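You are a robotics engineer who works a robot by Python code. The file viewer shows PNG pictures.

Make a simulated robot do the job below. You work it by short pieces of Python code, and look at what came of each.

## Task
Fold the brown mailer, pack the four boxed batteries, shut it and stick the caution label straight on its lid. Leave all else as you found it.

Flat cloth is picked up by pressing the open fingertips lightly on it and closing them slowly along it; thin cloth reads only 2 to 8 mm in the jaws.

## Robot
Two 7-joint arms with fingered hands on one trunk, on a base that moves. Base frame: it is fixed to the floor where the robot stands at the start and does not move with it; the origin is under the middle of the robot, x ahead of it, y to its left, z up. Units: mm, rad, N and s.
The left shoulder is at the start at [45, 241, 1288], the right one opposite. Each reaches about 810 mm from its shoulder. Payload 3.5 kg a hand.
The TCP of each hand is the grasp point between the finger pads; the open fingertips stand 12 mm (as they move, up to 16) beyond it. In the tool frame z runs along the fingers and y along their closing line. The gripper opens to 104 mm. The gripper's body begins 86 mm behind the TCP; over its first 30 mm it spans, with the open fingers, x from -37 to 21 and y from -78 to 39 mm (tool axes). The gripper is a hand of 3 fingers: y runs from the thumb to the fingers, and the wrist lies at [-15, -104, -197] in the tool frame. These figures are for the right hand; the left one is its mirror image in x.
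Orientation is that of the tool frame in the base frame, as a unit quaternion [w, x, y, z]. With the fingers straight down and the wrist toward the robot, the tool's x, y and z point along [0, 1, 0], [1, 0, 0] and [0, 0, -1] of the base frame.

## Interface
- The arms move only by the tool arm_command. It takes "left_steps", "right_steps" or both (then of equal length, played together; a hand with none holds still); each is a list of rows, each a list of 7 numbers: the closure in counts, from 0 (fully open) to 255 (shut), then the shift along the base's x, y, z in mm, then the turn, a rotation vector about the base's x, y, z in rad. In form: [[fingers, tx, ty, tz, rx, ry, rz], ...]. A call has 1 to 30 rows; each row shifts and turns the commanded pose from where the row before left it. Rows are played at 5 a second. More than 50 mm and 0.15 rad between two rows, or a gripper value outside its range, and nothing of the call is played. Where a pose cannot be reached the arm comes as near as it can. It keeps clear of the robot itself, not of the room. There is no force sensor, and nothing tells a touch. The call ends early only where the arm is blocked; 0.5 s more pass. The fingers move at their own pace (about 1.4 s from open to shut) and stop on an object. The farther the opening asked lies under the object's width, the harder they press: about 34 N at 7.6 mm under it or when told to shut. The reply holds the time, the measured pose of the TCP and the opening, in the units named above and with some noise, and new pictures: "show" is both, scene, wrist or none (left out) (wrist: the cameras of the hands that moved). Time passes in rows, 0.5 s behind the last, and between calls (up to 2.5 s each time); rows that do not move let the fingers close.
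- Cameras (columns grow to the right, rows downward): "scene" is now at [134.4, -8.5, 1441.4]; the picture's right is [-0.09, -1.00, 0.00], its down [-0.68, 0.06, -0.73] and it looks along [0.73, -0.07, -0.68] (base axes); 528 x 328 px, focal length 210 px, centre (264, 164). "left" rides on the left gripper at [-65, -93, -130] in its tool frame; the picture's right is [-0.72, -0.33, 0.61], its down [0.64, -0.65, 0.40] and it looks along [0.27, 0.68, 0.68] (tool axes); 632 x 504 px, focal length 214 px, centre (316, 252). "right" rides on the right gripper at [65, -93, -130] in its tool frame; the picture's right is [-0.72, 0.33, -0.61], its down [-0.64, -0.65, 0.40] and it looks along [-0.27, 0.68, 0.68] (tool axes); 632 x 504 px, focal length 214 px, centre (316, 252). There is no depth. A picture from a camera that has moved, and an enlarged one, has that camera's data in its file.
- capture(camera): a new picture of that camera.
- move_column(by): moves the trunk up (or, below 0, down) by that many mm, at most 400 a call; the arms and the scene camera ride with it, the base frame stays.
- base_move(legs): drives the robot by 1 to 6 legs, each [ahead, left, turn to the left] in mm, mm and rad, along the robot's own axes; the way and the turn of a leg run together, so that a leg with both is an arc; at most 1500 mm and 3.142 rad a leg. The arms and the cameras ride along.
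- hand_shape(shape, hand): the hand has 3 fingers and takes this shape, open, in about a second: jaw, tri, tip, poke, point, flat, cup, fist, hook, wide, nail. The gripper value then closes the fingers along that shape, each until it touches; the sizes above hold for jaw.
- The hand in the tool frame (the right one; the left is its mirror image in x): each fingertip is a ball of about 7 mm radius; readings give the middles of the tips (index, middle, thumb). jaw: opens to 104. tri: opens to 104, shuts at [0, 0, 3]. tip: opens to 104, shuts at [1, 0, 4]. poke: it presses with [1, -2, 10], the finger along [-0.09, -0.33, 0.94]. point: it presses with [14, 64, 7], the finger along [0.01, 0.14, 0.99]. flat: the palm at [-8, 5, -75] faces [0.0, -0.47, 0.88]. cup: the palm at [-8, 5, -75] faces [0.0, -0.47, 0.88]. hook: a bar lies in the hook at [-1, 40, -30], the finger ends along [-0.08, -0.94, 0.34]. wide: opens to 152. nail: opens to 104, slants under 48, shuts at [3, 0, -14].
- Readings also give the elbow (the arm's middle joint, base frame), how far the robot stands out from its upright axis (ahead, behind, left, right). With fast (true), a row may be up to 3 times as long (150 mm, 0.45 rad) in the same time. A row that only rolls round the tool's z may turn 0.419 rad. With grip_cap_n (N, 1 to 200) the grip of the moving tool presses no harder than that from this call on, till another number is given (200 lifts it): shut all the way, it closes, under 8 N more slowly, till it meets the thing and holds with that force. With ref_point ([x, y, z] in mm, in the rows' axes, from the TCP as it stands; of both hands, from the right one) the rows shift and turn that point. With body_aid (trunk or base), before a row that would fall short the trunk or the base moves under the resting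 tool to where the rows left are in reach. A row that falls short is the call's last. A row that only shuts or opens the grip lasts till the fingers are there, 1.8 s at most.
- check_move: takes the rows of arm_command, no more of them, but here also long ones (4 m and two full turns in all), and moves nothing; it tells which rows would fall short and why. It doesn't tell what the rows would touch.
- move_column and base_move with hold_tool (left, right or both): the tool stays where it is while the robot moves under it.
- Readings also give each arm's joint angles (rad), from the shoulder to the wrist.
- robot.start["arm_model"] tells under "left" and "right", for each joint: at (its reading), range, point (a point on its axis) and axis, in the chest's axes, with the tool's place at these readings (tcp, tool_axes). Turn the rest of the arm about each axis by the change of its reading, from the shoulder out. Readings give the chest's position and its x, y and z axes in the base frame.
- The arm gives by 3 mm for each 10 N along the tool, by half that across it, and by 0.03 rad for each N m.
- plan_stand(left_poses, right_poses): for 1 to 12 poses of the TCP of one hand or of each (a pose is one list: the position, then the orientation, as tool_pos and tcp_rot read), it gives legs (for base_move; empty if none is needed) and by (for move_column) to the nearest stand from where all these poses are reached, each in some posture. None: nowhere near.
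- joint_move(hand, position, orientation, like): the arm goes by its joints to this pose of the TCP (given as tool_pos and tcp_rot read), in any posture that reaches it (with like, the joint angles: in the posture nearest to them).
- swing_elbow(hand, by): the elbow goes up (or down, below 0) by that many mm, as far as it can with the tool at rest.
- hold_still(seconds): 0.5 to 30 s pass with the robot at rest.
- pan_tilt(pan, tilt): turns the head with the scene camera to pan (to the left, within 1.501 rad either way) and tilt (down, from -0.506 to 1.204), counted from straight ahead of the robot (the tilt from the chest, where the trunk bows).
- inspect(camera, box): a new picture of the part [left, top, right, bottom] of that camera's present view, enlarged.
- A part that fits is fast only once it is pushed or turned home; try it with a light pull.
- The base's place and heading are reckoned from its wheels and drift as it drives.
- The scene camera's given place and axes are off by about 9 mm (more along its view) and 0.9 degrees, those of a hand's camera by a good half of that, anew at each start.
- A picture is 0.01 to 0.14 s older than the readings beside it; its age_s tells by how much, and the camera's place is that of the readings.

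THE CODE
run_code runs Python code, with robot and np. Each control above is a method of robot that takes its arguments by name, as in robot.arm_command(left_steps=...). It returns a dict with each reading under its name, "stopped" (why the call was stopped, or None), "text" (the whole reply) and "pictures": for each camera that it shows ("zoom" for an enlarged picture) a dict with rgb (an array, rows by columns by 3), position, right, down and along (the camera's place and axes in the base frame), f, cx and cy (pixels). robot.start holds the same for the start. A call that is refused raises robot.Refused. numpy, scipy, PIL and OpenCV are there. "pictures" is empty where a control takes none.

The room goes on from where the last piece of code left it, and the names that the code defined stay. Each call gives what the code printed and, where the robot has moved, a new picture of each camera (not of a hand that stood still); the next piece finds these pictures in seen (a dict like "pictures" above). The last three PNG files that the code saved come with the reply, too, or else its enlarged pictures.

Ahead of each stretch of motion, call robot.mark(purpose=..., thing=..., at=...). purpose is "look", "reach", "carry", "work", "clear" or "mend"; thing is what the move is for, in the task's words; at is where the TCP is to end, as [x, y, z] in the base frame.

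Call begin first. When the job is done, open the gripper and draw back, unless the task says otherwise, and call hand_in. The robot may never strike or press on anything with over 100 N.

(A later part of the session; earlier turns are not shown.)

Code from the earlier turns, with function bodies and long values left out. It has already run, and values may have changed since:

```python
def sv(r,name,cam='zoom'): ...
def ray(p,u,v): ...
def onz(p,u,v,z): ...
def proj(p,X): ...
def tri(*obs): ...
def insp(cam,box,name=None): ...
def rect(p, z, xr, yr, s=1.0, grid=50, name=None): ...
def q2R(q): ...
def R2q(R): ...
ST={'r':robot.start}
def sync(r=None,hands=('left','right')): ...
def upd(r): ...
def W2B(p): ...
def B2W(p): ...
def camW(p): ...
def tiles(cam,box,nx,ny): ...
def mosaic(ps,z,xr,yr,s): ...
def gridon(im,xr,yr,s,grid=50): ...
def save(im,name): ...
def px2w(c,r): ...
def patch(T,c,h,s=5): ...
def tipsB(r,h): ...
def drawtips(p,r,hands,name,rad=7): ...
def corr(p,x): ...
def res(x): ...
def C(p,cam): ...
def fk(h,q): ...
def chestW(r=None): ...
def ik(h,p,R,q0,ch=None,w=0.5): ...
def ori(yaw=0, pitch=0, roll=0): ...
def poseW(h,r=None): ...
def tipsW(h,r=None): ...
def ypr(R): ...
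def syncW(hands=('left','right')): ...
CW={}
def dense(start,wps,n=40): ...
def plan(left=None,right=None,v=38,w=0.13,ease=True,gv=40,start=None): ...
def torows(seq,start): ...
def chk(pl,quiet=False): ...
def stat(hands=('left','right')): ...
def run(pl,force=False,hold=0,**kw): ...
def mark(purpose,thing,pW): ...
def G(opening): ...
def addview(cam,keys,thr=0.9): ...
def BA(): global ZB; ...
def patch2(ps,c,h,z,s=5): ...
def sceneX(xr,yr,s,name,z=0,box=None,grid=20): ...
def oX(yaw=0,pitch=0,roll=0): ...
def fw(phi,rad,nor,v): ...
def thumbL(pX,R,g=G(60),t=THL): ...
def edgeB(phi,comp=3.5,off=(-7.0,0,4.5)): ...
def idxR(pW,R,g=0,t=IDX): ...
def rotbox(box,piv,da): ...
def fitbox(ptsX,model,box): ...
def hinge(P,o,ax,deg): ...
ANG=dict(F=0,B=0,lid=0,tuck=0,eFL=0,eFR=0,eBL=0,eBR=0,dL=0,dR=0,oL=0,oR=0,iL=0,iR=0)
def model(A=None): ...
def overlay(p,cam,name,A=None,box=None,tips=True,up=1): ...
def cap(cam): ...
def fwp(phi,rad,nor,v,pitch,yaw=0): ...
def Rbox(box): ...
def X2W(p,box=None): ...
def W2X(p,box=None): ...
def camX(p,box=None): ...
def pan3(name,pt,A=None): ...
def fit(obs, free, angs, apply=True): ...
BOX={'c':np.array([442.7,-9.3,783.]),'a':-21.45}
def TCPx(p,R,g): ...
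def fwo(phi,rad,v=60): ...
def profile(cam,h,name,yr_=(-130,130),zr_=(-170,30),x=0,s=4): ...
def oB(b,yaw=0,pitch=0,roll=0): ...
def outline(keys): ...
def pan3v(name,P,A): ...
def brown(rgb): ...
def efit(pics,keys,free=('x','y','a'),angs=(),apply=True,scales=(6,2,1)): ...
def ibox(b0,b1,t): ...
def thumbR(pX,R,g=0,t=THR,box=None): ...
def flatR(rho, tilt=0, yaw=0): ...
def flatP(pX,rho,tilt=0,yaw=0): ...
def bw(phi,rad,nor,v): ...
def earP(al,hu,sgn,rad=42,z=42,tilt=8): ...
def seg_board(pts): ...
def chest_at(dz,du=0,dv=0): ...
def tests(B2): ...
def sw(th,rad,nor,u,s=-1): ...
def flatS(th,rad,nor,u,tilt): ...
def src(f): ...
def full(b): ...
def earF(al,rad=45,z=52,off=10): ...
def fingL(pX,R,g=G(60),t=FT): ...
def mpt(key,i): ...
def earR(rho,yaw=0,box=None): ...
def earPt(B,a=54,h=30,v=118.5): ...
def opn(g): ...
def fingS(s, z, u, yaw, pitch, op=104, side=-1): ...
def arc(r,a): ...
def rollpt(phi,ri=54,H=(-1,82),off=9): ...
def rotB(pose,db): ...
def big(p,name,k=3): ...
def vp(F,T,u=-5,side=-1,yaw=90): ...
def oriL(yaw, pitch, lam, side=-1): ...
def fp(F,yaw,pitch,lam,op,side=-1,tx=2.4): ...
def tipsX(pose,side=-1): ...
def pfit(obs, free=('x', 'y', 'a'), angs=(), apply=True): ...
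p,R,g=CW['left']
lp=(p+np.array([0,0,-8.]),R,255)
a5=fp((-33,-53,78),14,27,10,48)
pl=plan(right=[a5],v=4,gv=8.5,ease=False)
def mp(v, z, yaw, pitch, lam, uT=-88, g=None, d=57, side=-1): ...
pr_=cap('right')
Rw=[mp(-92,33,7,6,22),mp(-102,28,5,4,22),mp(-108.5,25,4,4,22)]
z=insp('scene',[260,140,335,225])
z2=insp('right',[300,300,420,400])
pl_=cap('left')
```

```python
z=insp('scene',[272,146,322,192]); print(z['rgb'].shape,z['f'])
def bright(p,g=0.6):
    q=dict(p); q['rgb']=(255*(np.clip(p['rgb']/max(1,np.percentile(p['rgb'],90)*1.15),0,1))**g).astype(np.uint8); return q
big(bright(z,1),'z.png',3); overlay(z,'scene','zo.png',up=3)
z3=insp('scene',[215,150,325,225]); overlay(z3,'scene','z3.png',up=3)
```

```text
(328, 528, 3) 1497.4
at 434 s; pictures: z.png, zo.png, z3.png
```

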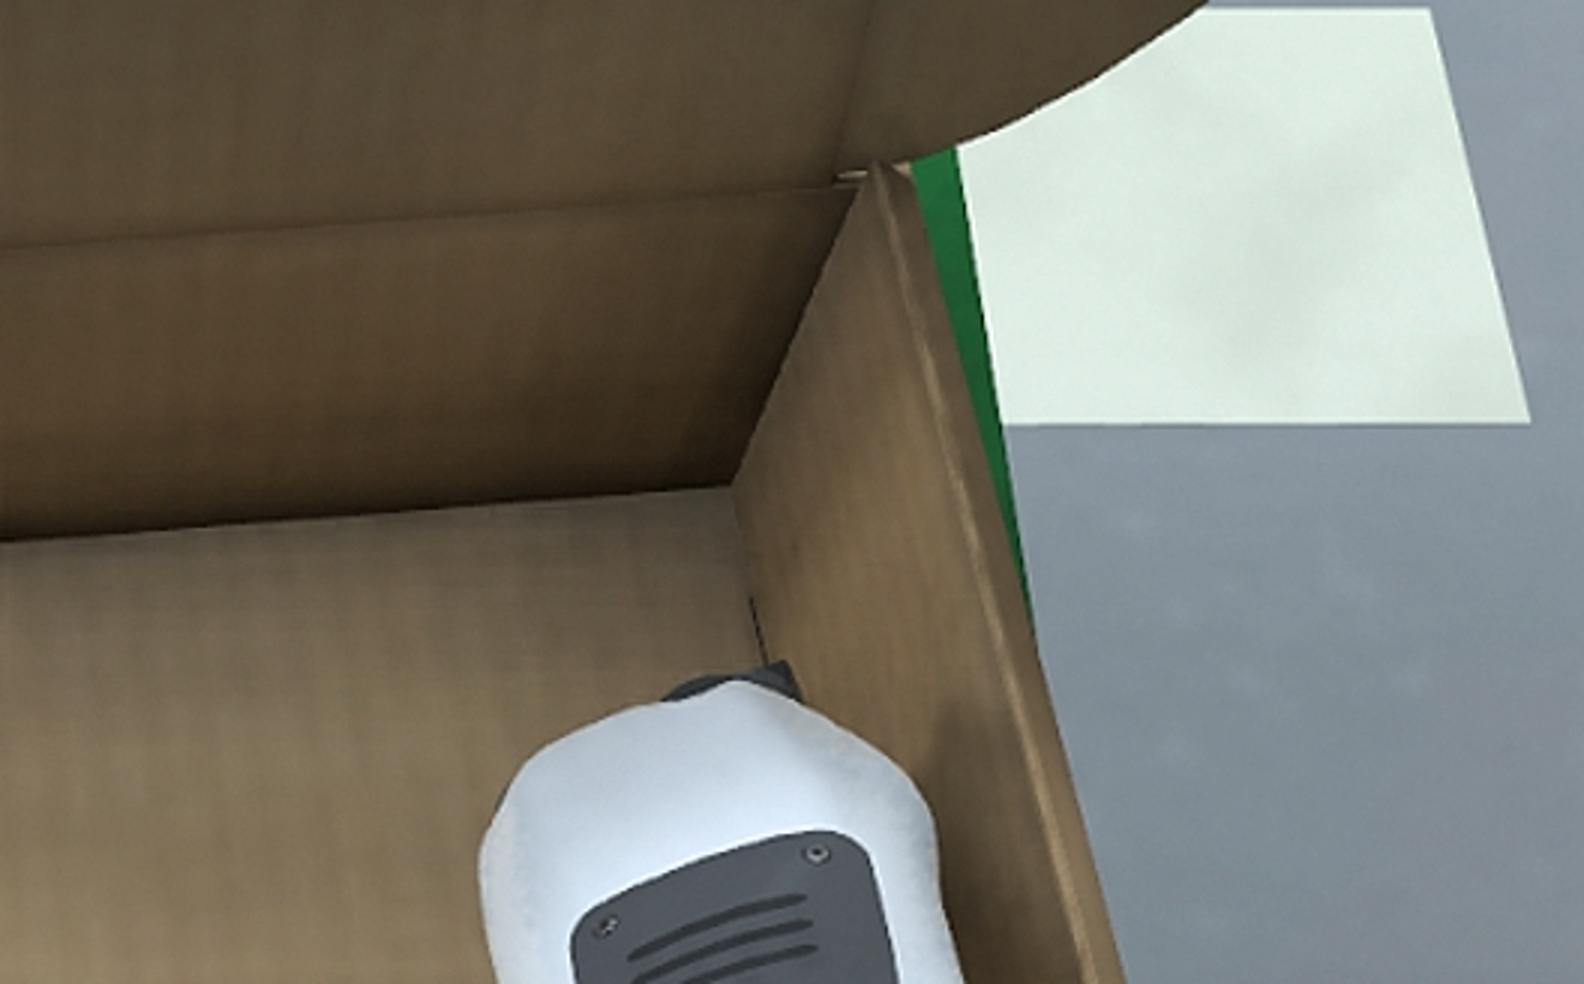

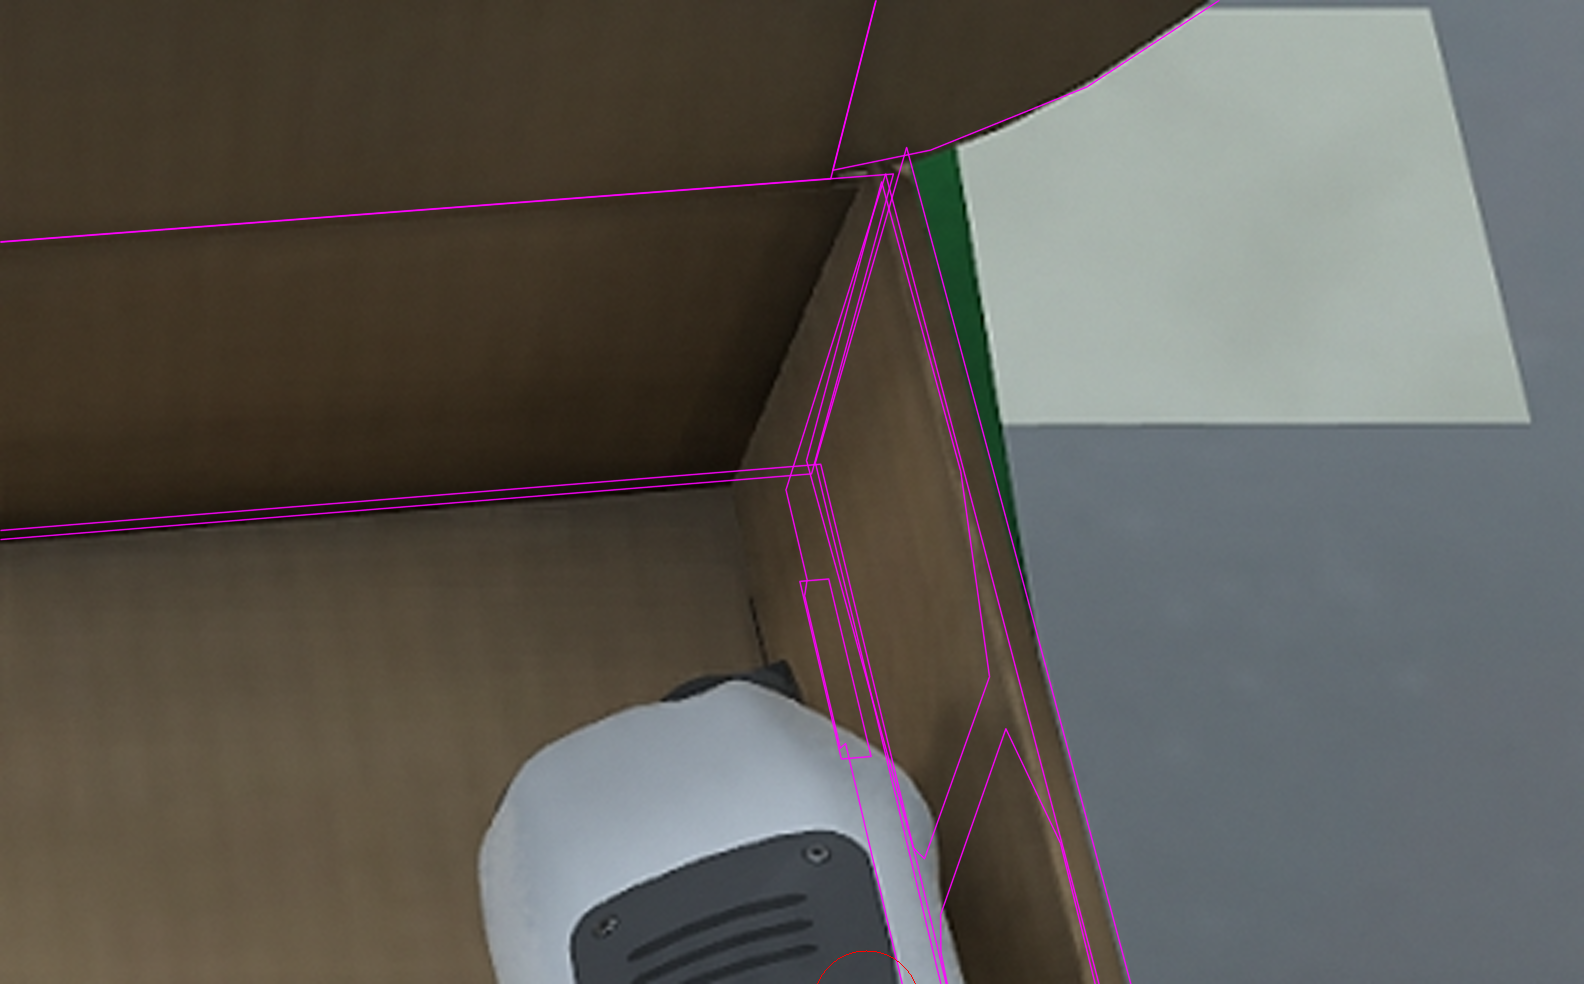

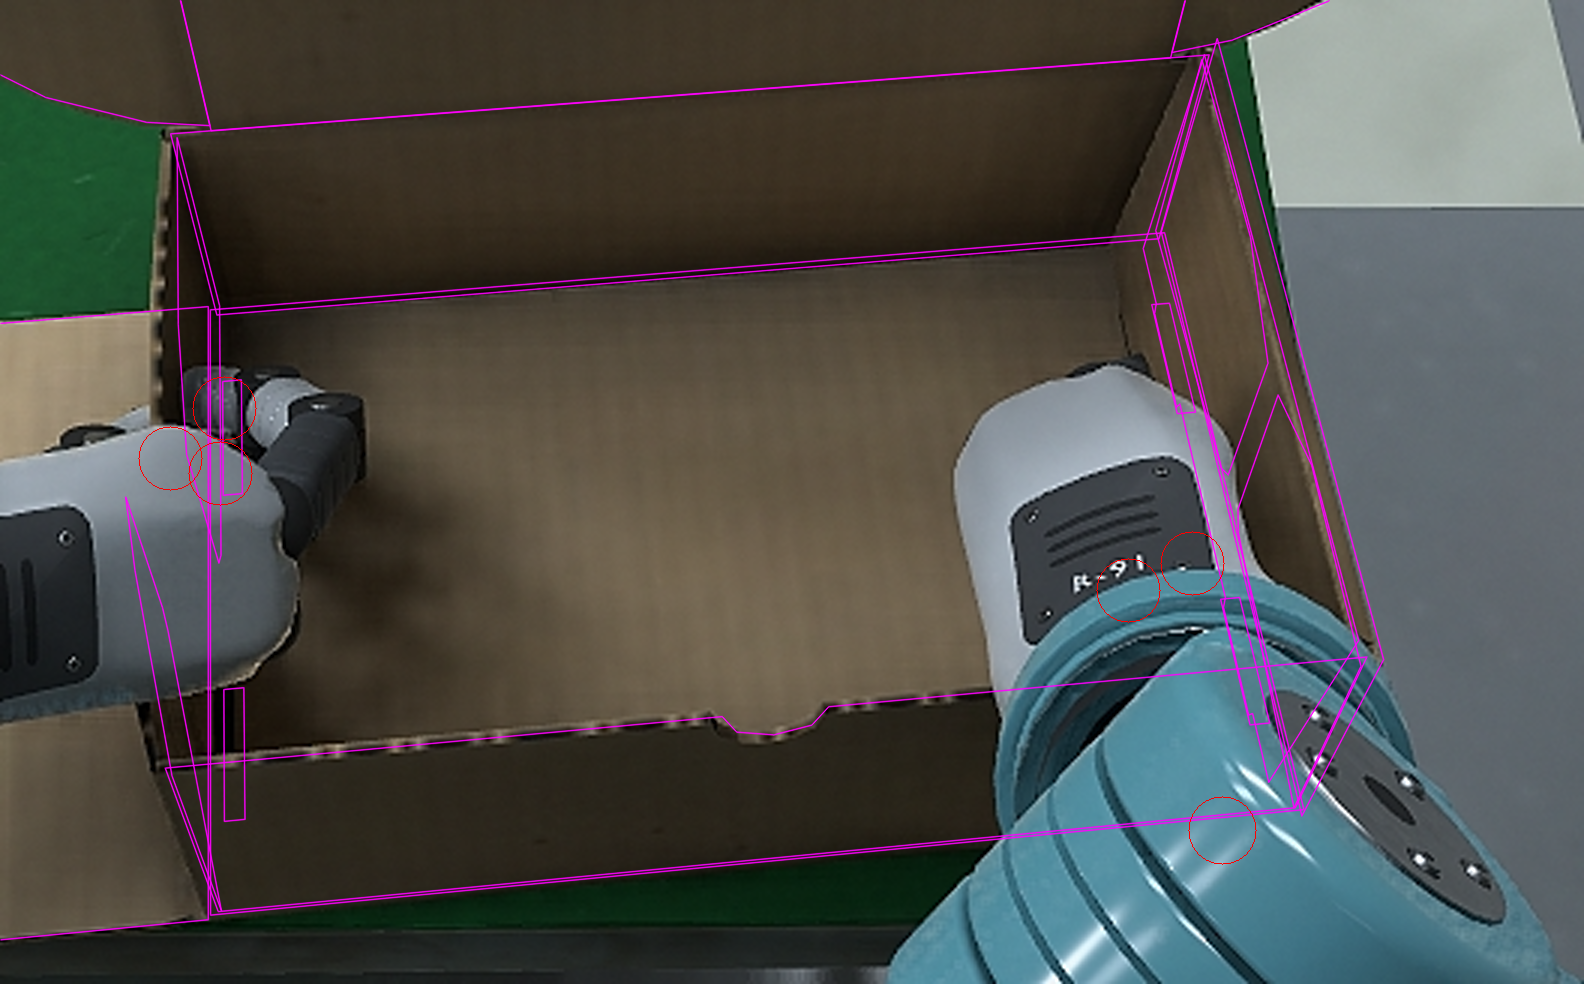

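```python
z=insp('left',[205,100,305,180]); big(bright(z,0.8),'z.png',2)
z2=insp('scene',[290,150,330,215]); big(bright(z2,0.8),'z2.png',3)
z3=insp('right',[320,220,400,290]); big(bright(z3,0.6),'z3.png',2)
stat()
```

```text
left p [398.5   7.7 812.5] ypr [-88.5   1.1  48.8] err [-1.1 -1.7  7.6] rot err [-0.7 -0.8 -0.1] open 2.5 tips [[-5.2, 4.3, 3.8], [10.7, 6.2, 2.4], [-0.6, -6.4, 1.0]] q [ 0.66  0.82 -1.25  1.93  0.15 -0.44 -0.34] elbow [ 117.  337. 1024.]
right p [ 342.5 -210.3  810.6] ypr [  9.2   4.7 -21.8] err [-0.3  6.6  5.2] rot err [ 0.2 -0.3  1. ] open 41.2 tips [[5.6, 27.3, 4.0], [-9.7, 28.5, 3.2], [0.6, -29.8, 3.3]] q [ 0.24  0.23 -0.85  2.01 -0.46 -1.54  0.51] elbow [  48. -389.  924.]
at 434 s; pictures: z.png, z2.png, z3.png
```

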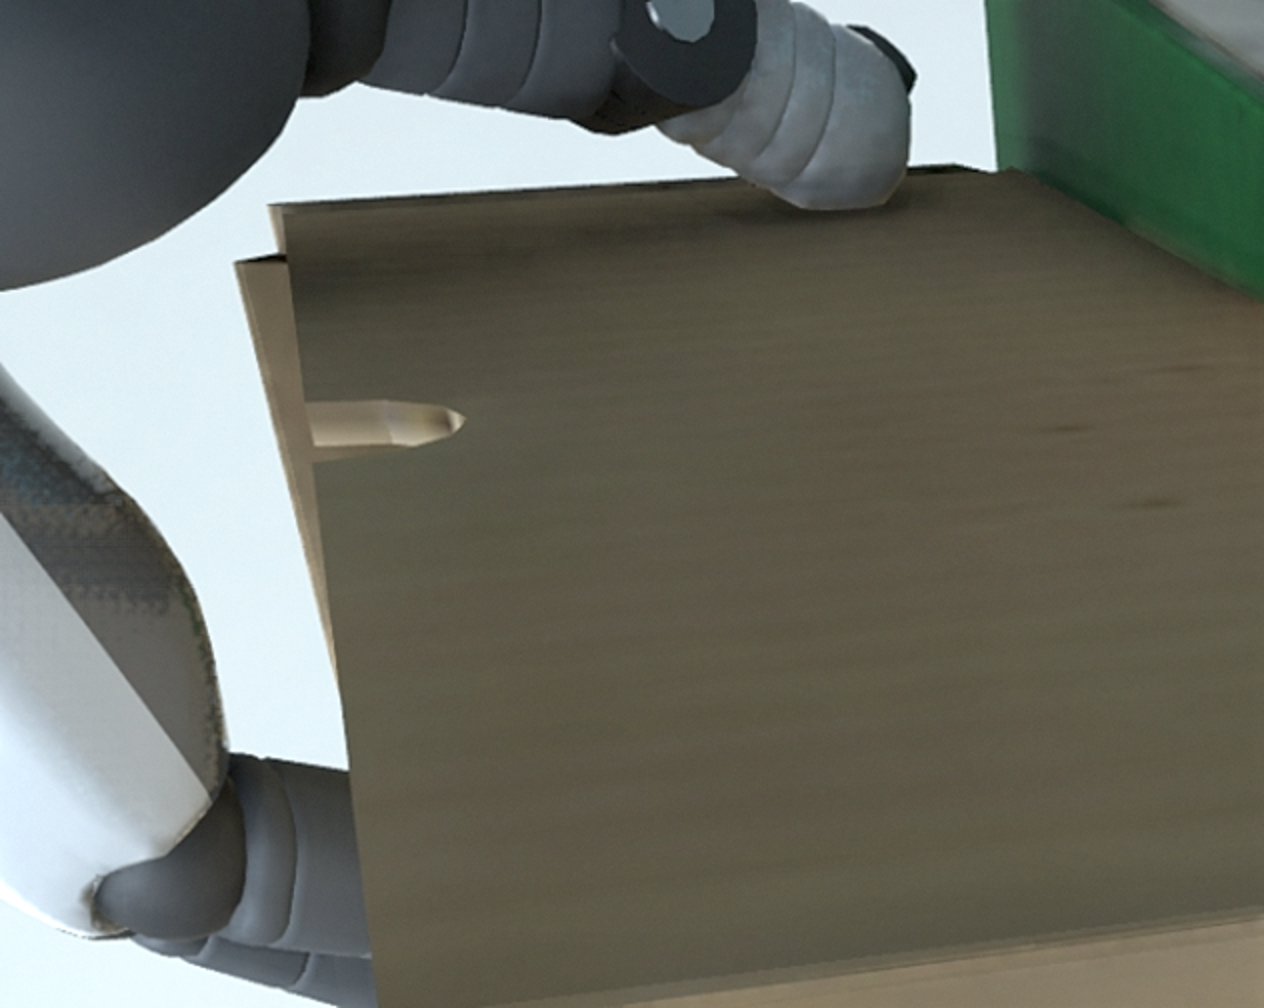

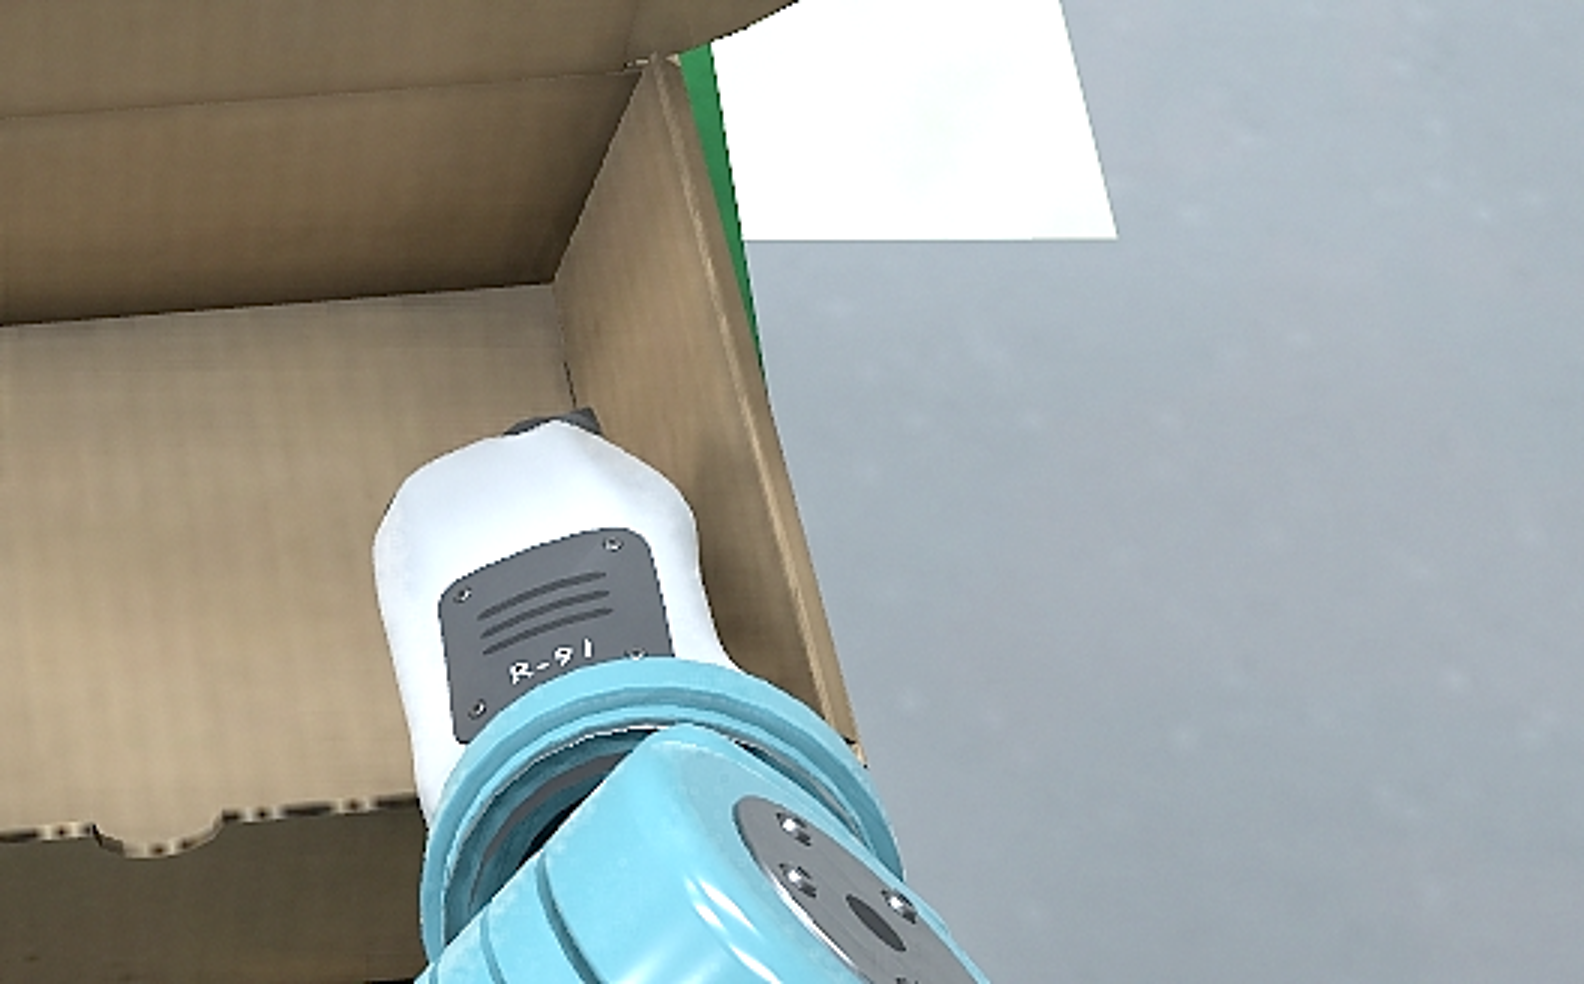

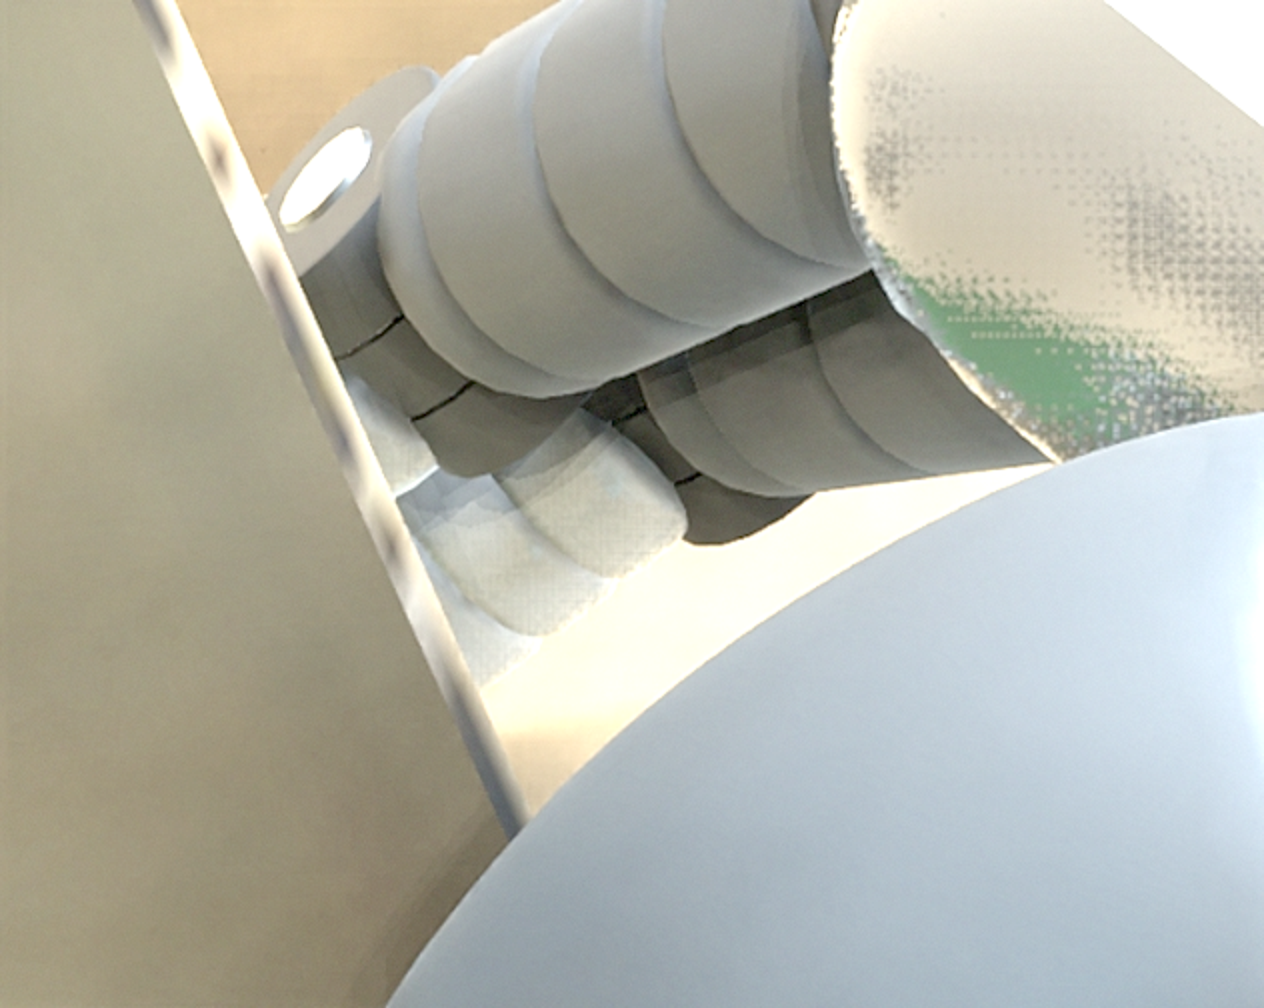

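```python
p,R,g=CW['right']
w1=(p+Rbox(BOX).apply([0,-1,-8.]),R,g)
mark('work','press the right inner wall down into its slots',w1[0])
run(plan(right=[w1],v=3))
z=insp('left',[205,100,305,180]); big(bright(z,0.8),'z.png',2)
z2=insp('scene',[272,146,322,192]); big(bright(z2,1),'z2.png',3)
print([W2X(t).round(1) for t in tipsW('right')])
```

```text
right p [ 340.8 -212.7  801.7] ypr [  9.4   4.6 -21.7] err [-2.2  5.2  4.3] rot err [ 0.3 -0.2  1.2] open 41.3 tips [[5.6, 27.3, 4.0], [-9.3, 26.4, 2.7], [0.6, -29.8, 3.3]] q [ 0.24  0.24 -0.85  2.   -0.47 -1.52  0.52] elbow [  48. -394.  921.]
[array([-34.3, -88.2,  15. ]), array([ -34.5, -101.7,   21.6]), array([-90.8, -97.8,  13.2])]
at 435 s; pictures: scene, right, z.png, z2.png
```

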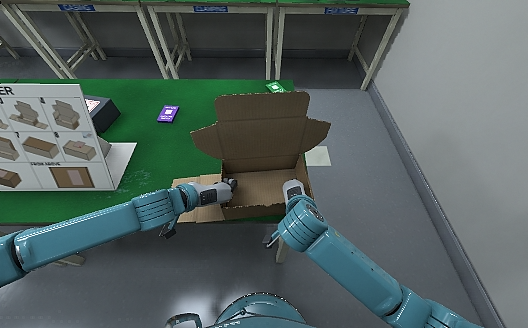

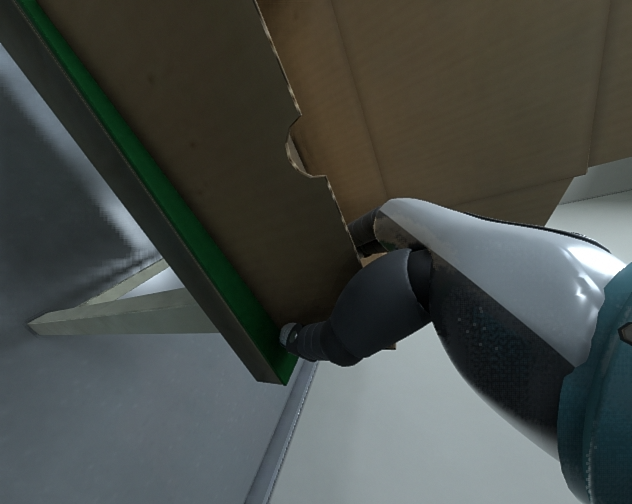

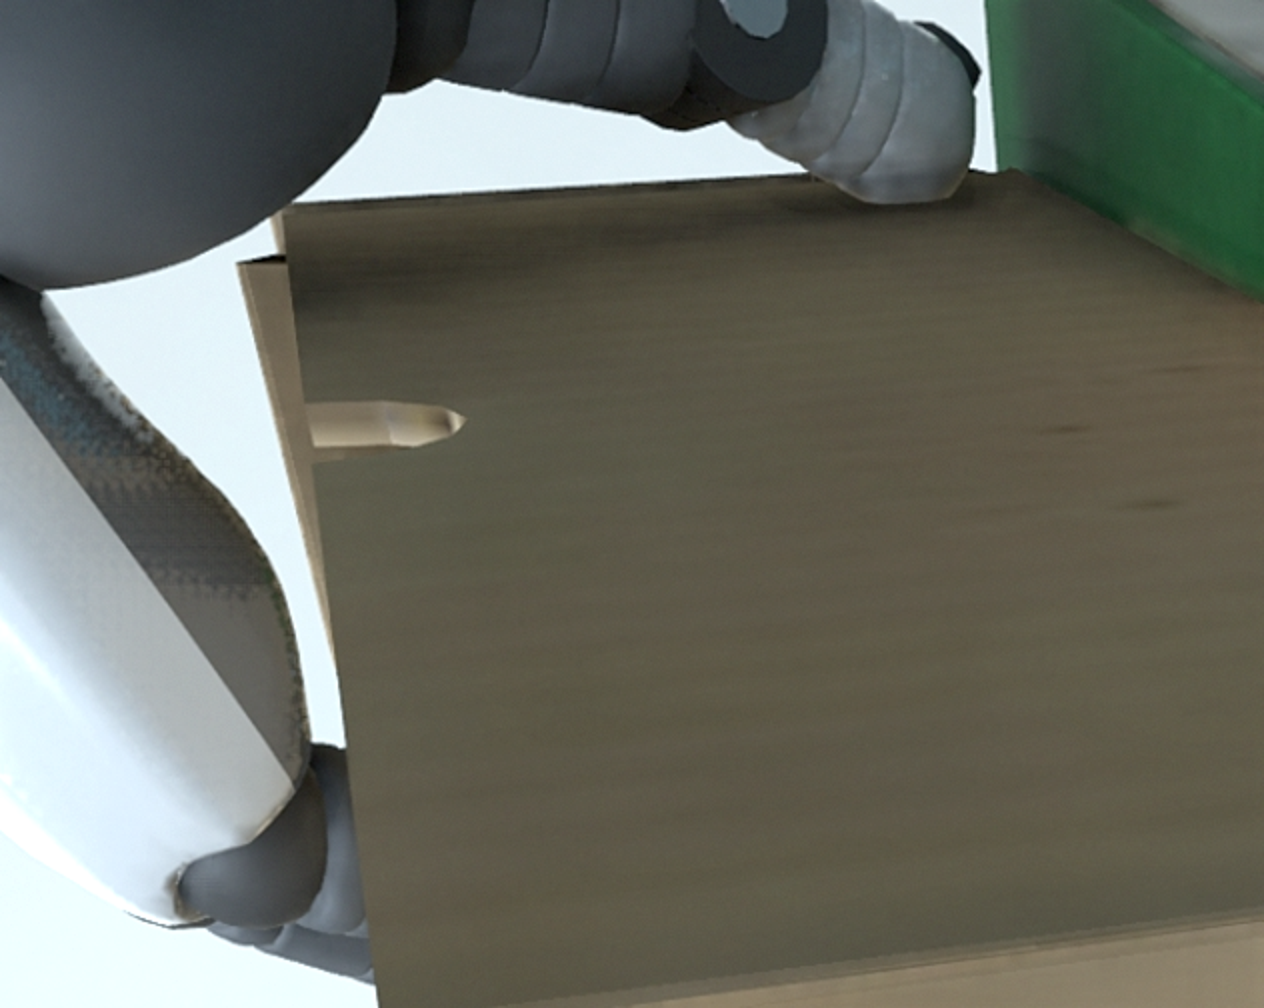

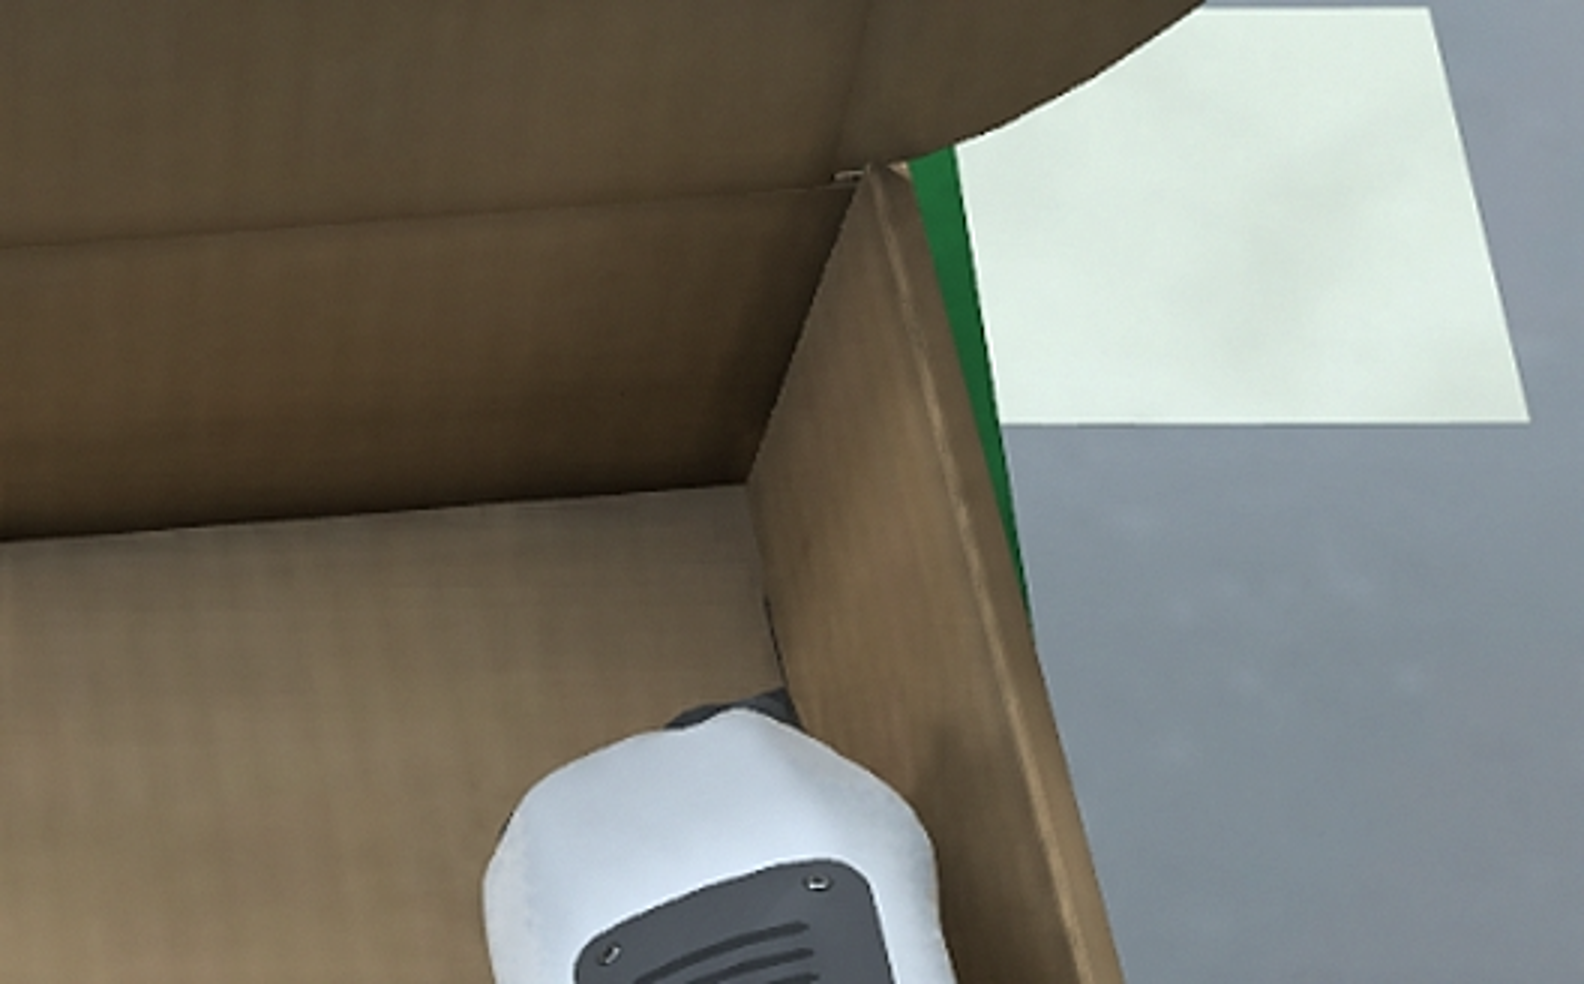

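```python
p,R,g=CW['right']
w1=(p+Rbox(BOX).apply([0,-5,-0.5]),R,g)
mark('work','press the right inner wall into its slots',w1[0])
run(plan(right=[w1],v=2),hold=1)
z=insp('left',[205,100,305,180]); big(bright(z,0.8),'z.png',2)
z2=insp('scene',[272,146,322,192]); big(bright(z2,1),'z2.png',3)
print([W2X(t).round(1) for t in tipsW('right')]); print([l for l in ST['r']['text'].split('\n') if not l.startswith(('left','right'))])
```

```text
right p [ 342.4 -215.6  802.1] ypr [  9.5   4.8 -21.6] err [-1.1  7.3  5.2] rot err [ 0.4 -0.4  1.4] open 41.3 tips [[5.6, 27.3, 4.0], [-9.3, 26.4, 2.7], [0.6, -29.8, 3.3]] q [ 0.23  0.25 -0.84  2.   -0.46 -1.5   0.52] elbow [  45. -396.  924.]
[array([-33. , -91.2,  15.5]), array([ -33.2, -104.7,   22.1]), array([ -89.5, -100.9,   13.5])]
['time_s: 436.2', 'trunk travel left (down, up): [-312.0, 442.0]', 'robot x, y, heading: [121.3, -689.2, 0.221]', 'stands out: [489.0, 240.0, 513.0, 359.0]', 'chest position: [161.9, -677.4, 1217.9]', 'chest axes: [[0.9683, 0.2212, -0.1158], [-0.2228, 0.9749, -0.0012], [0.1126, 0.0269, 0.9933]]', 'head pan, tilt: [0.002, 0.951]']
at 436 s; pictures: scene, right, z.png, z2.png
```

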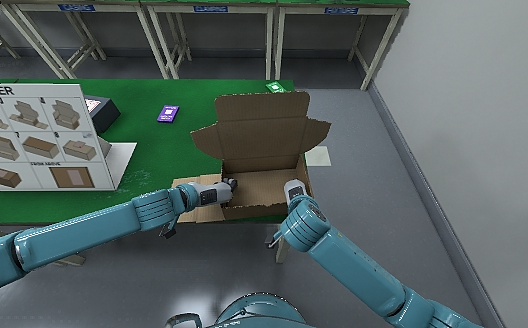

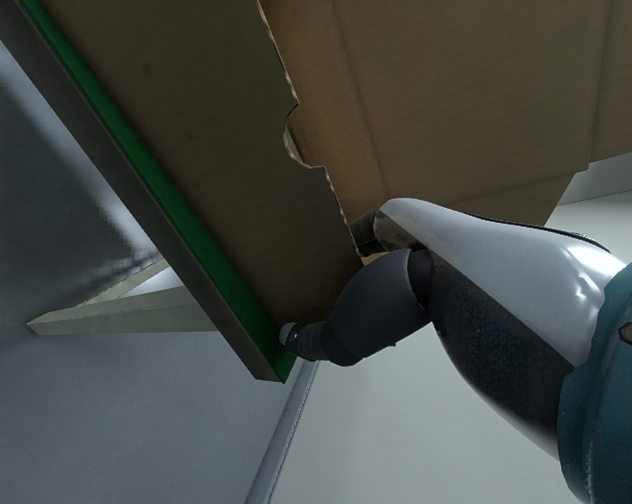

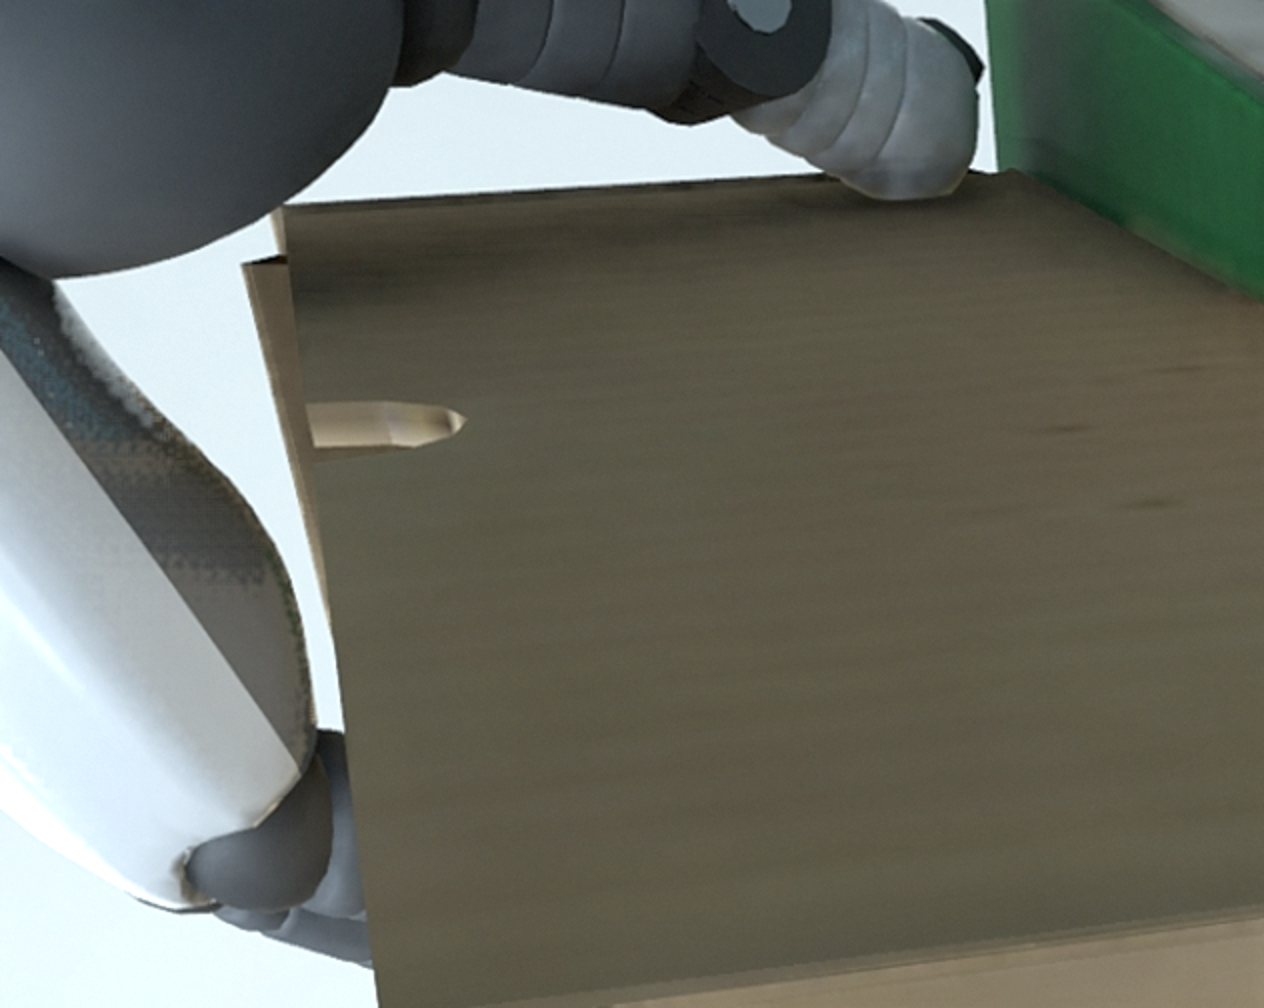

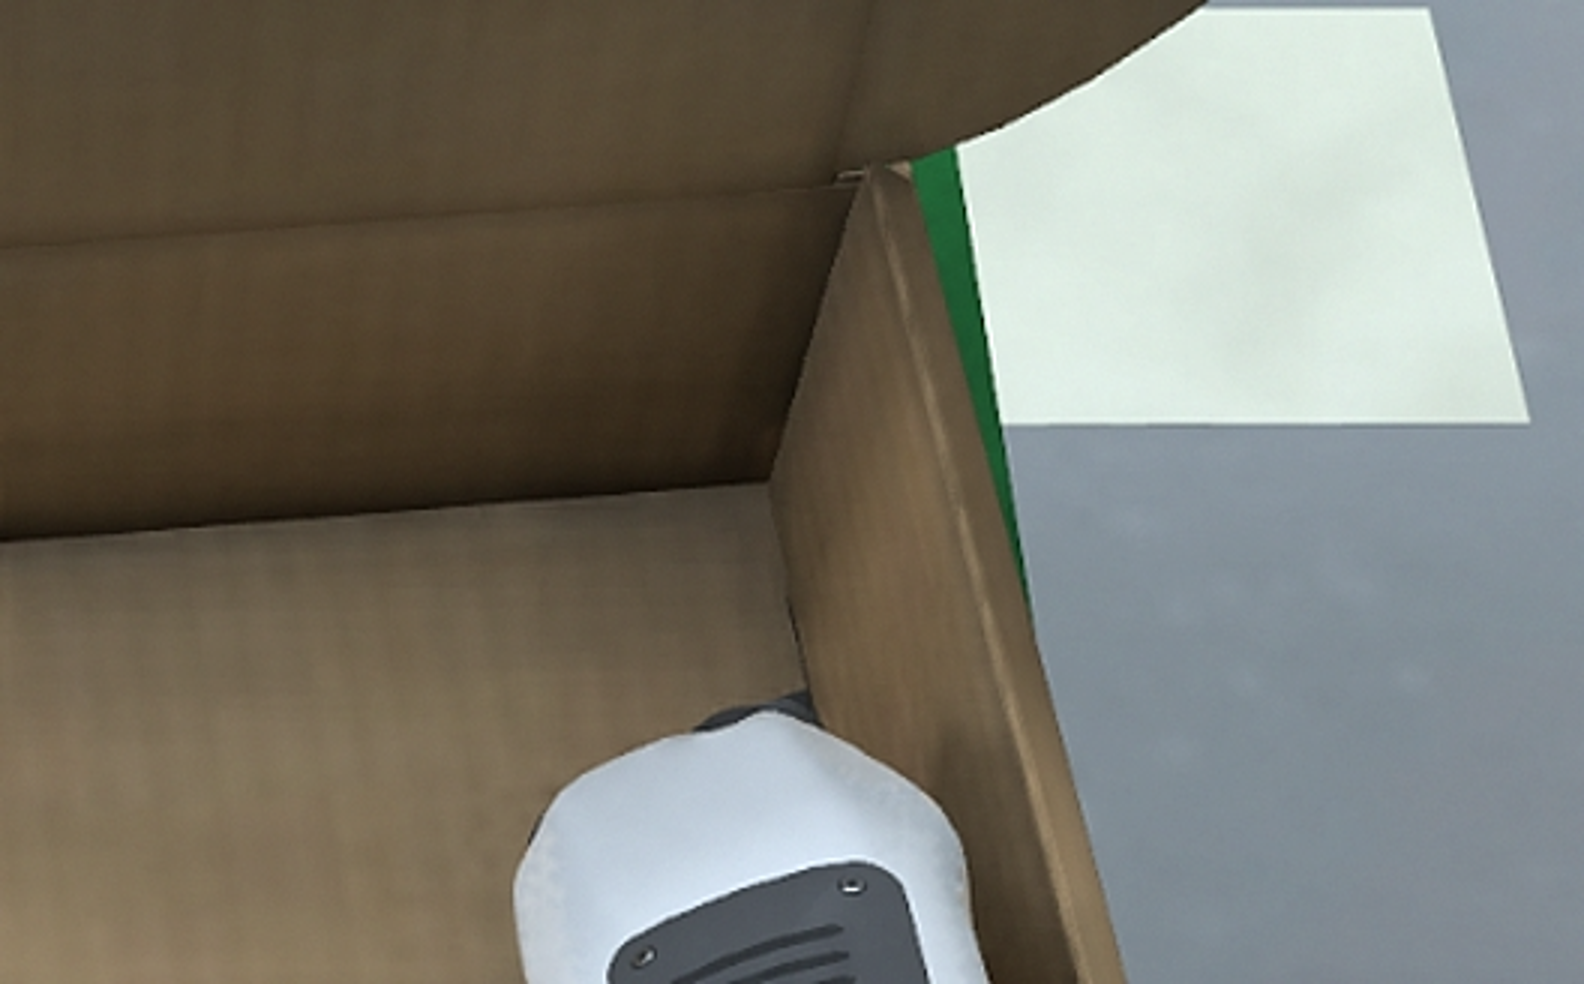

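```python
p,R,g=CW['right']
w1=(p+Rbox(BOX).apply([0,-4,-0.5]),R,g)
mark('work','press the right inner wall into its slots',w1[0])
run(plan(right=[w1],v=2),hold=1)
z=insp('left',[205,100,305,180]); big(bright(z,0.8),'z.png',2)
z2=insp('scene',[272,146,322,192]); big(bright(z2,1),'z2.png',3)
print([W2X(t).round(1) for t in tipsW('right')]); print([l for l in ST['r']['text'].split('\n') if not l.startswith(('left','right'))])
```

```text
right p [ 341.9 -223.3  798. ] ypr [  9.2   4.3 -21.8] err [-2.   3.6  1.6] rot err [0.2 0.1 0.9] open 47.2 tips [[6.2, 31.0, 3.6], [-10.4, 30.4, 2.8], [-0.2, -32.7, 2.6]] q [ 0.22  0.26 -0.83  2.   -0.45 -1.5   0.52] elbow [  47. -402.  923.]
[array([-30.6, -98.1,  11.5]), array([ -30.4, -113.2,   18.4]), array([ -93.7, -109. ,   10.4])]
['time_s: 437.3', 'trunk travel left (down, up): [-312.0, 442.0]', 'robot x, y, heading: [121.3, -689.3, 0.221]', 'stands out: [489.0, 240.0, 513.0, 364.0]', 'chest position: [162.3, -678.0, 1217.8]', 'chest axes: [[0.9683, 0.2211, -0.1161], [-0.2227, 0.9749, -0.0006], [0.113, 0.0264, 0.9932]]', 'head pan, tilt: [0.002, 0.951]']
at 437 s; pictures: scene, right, z.png, z2.png
```

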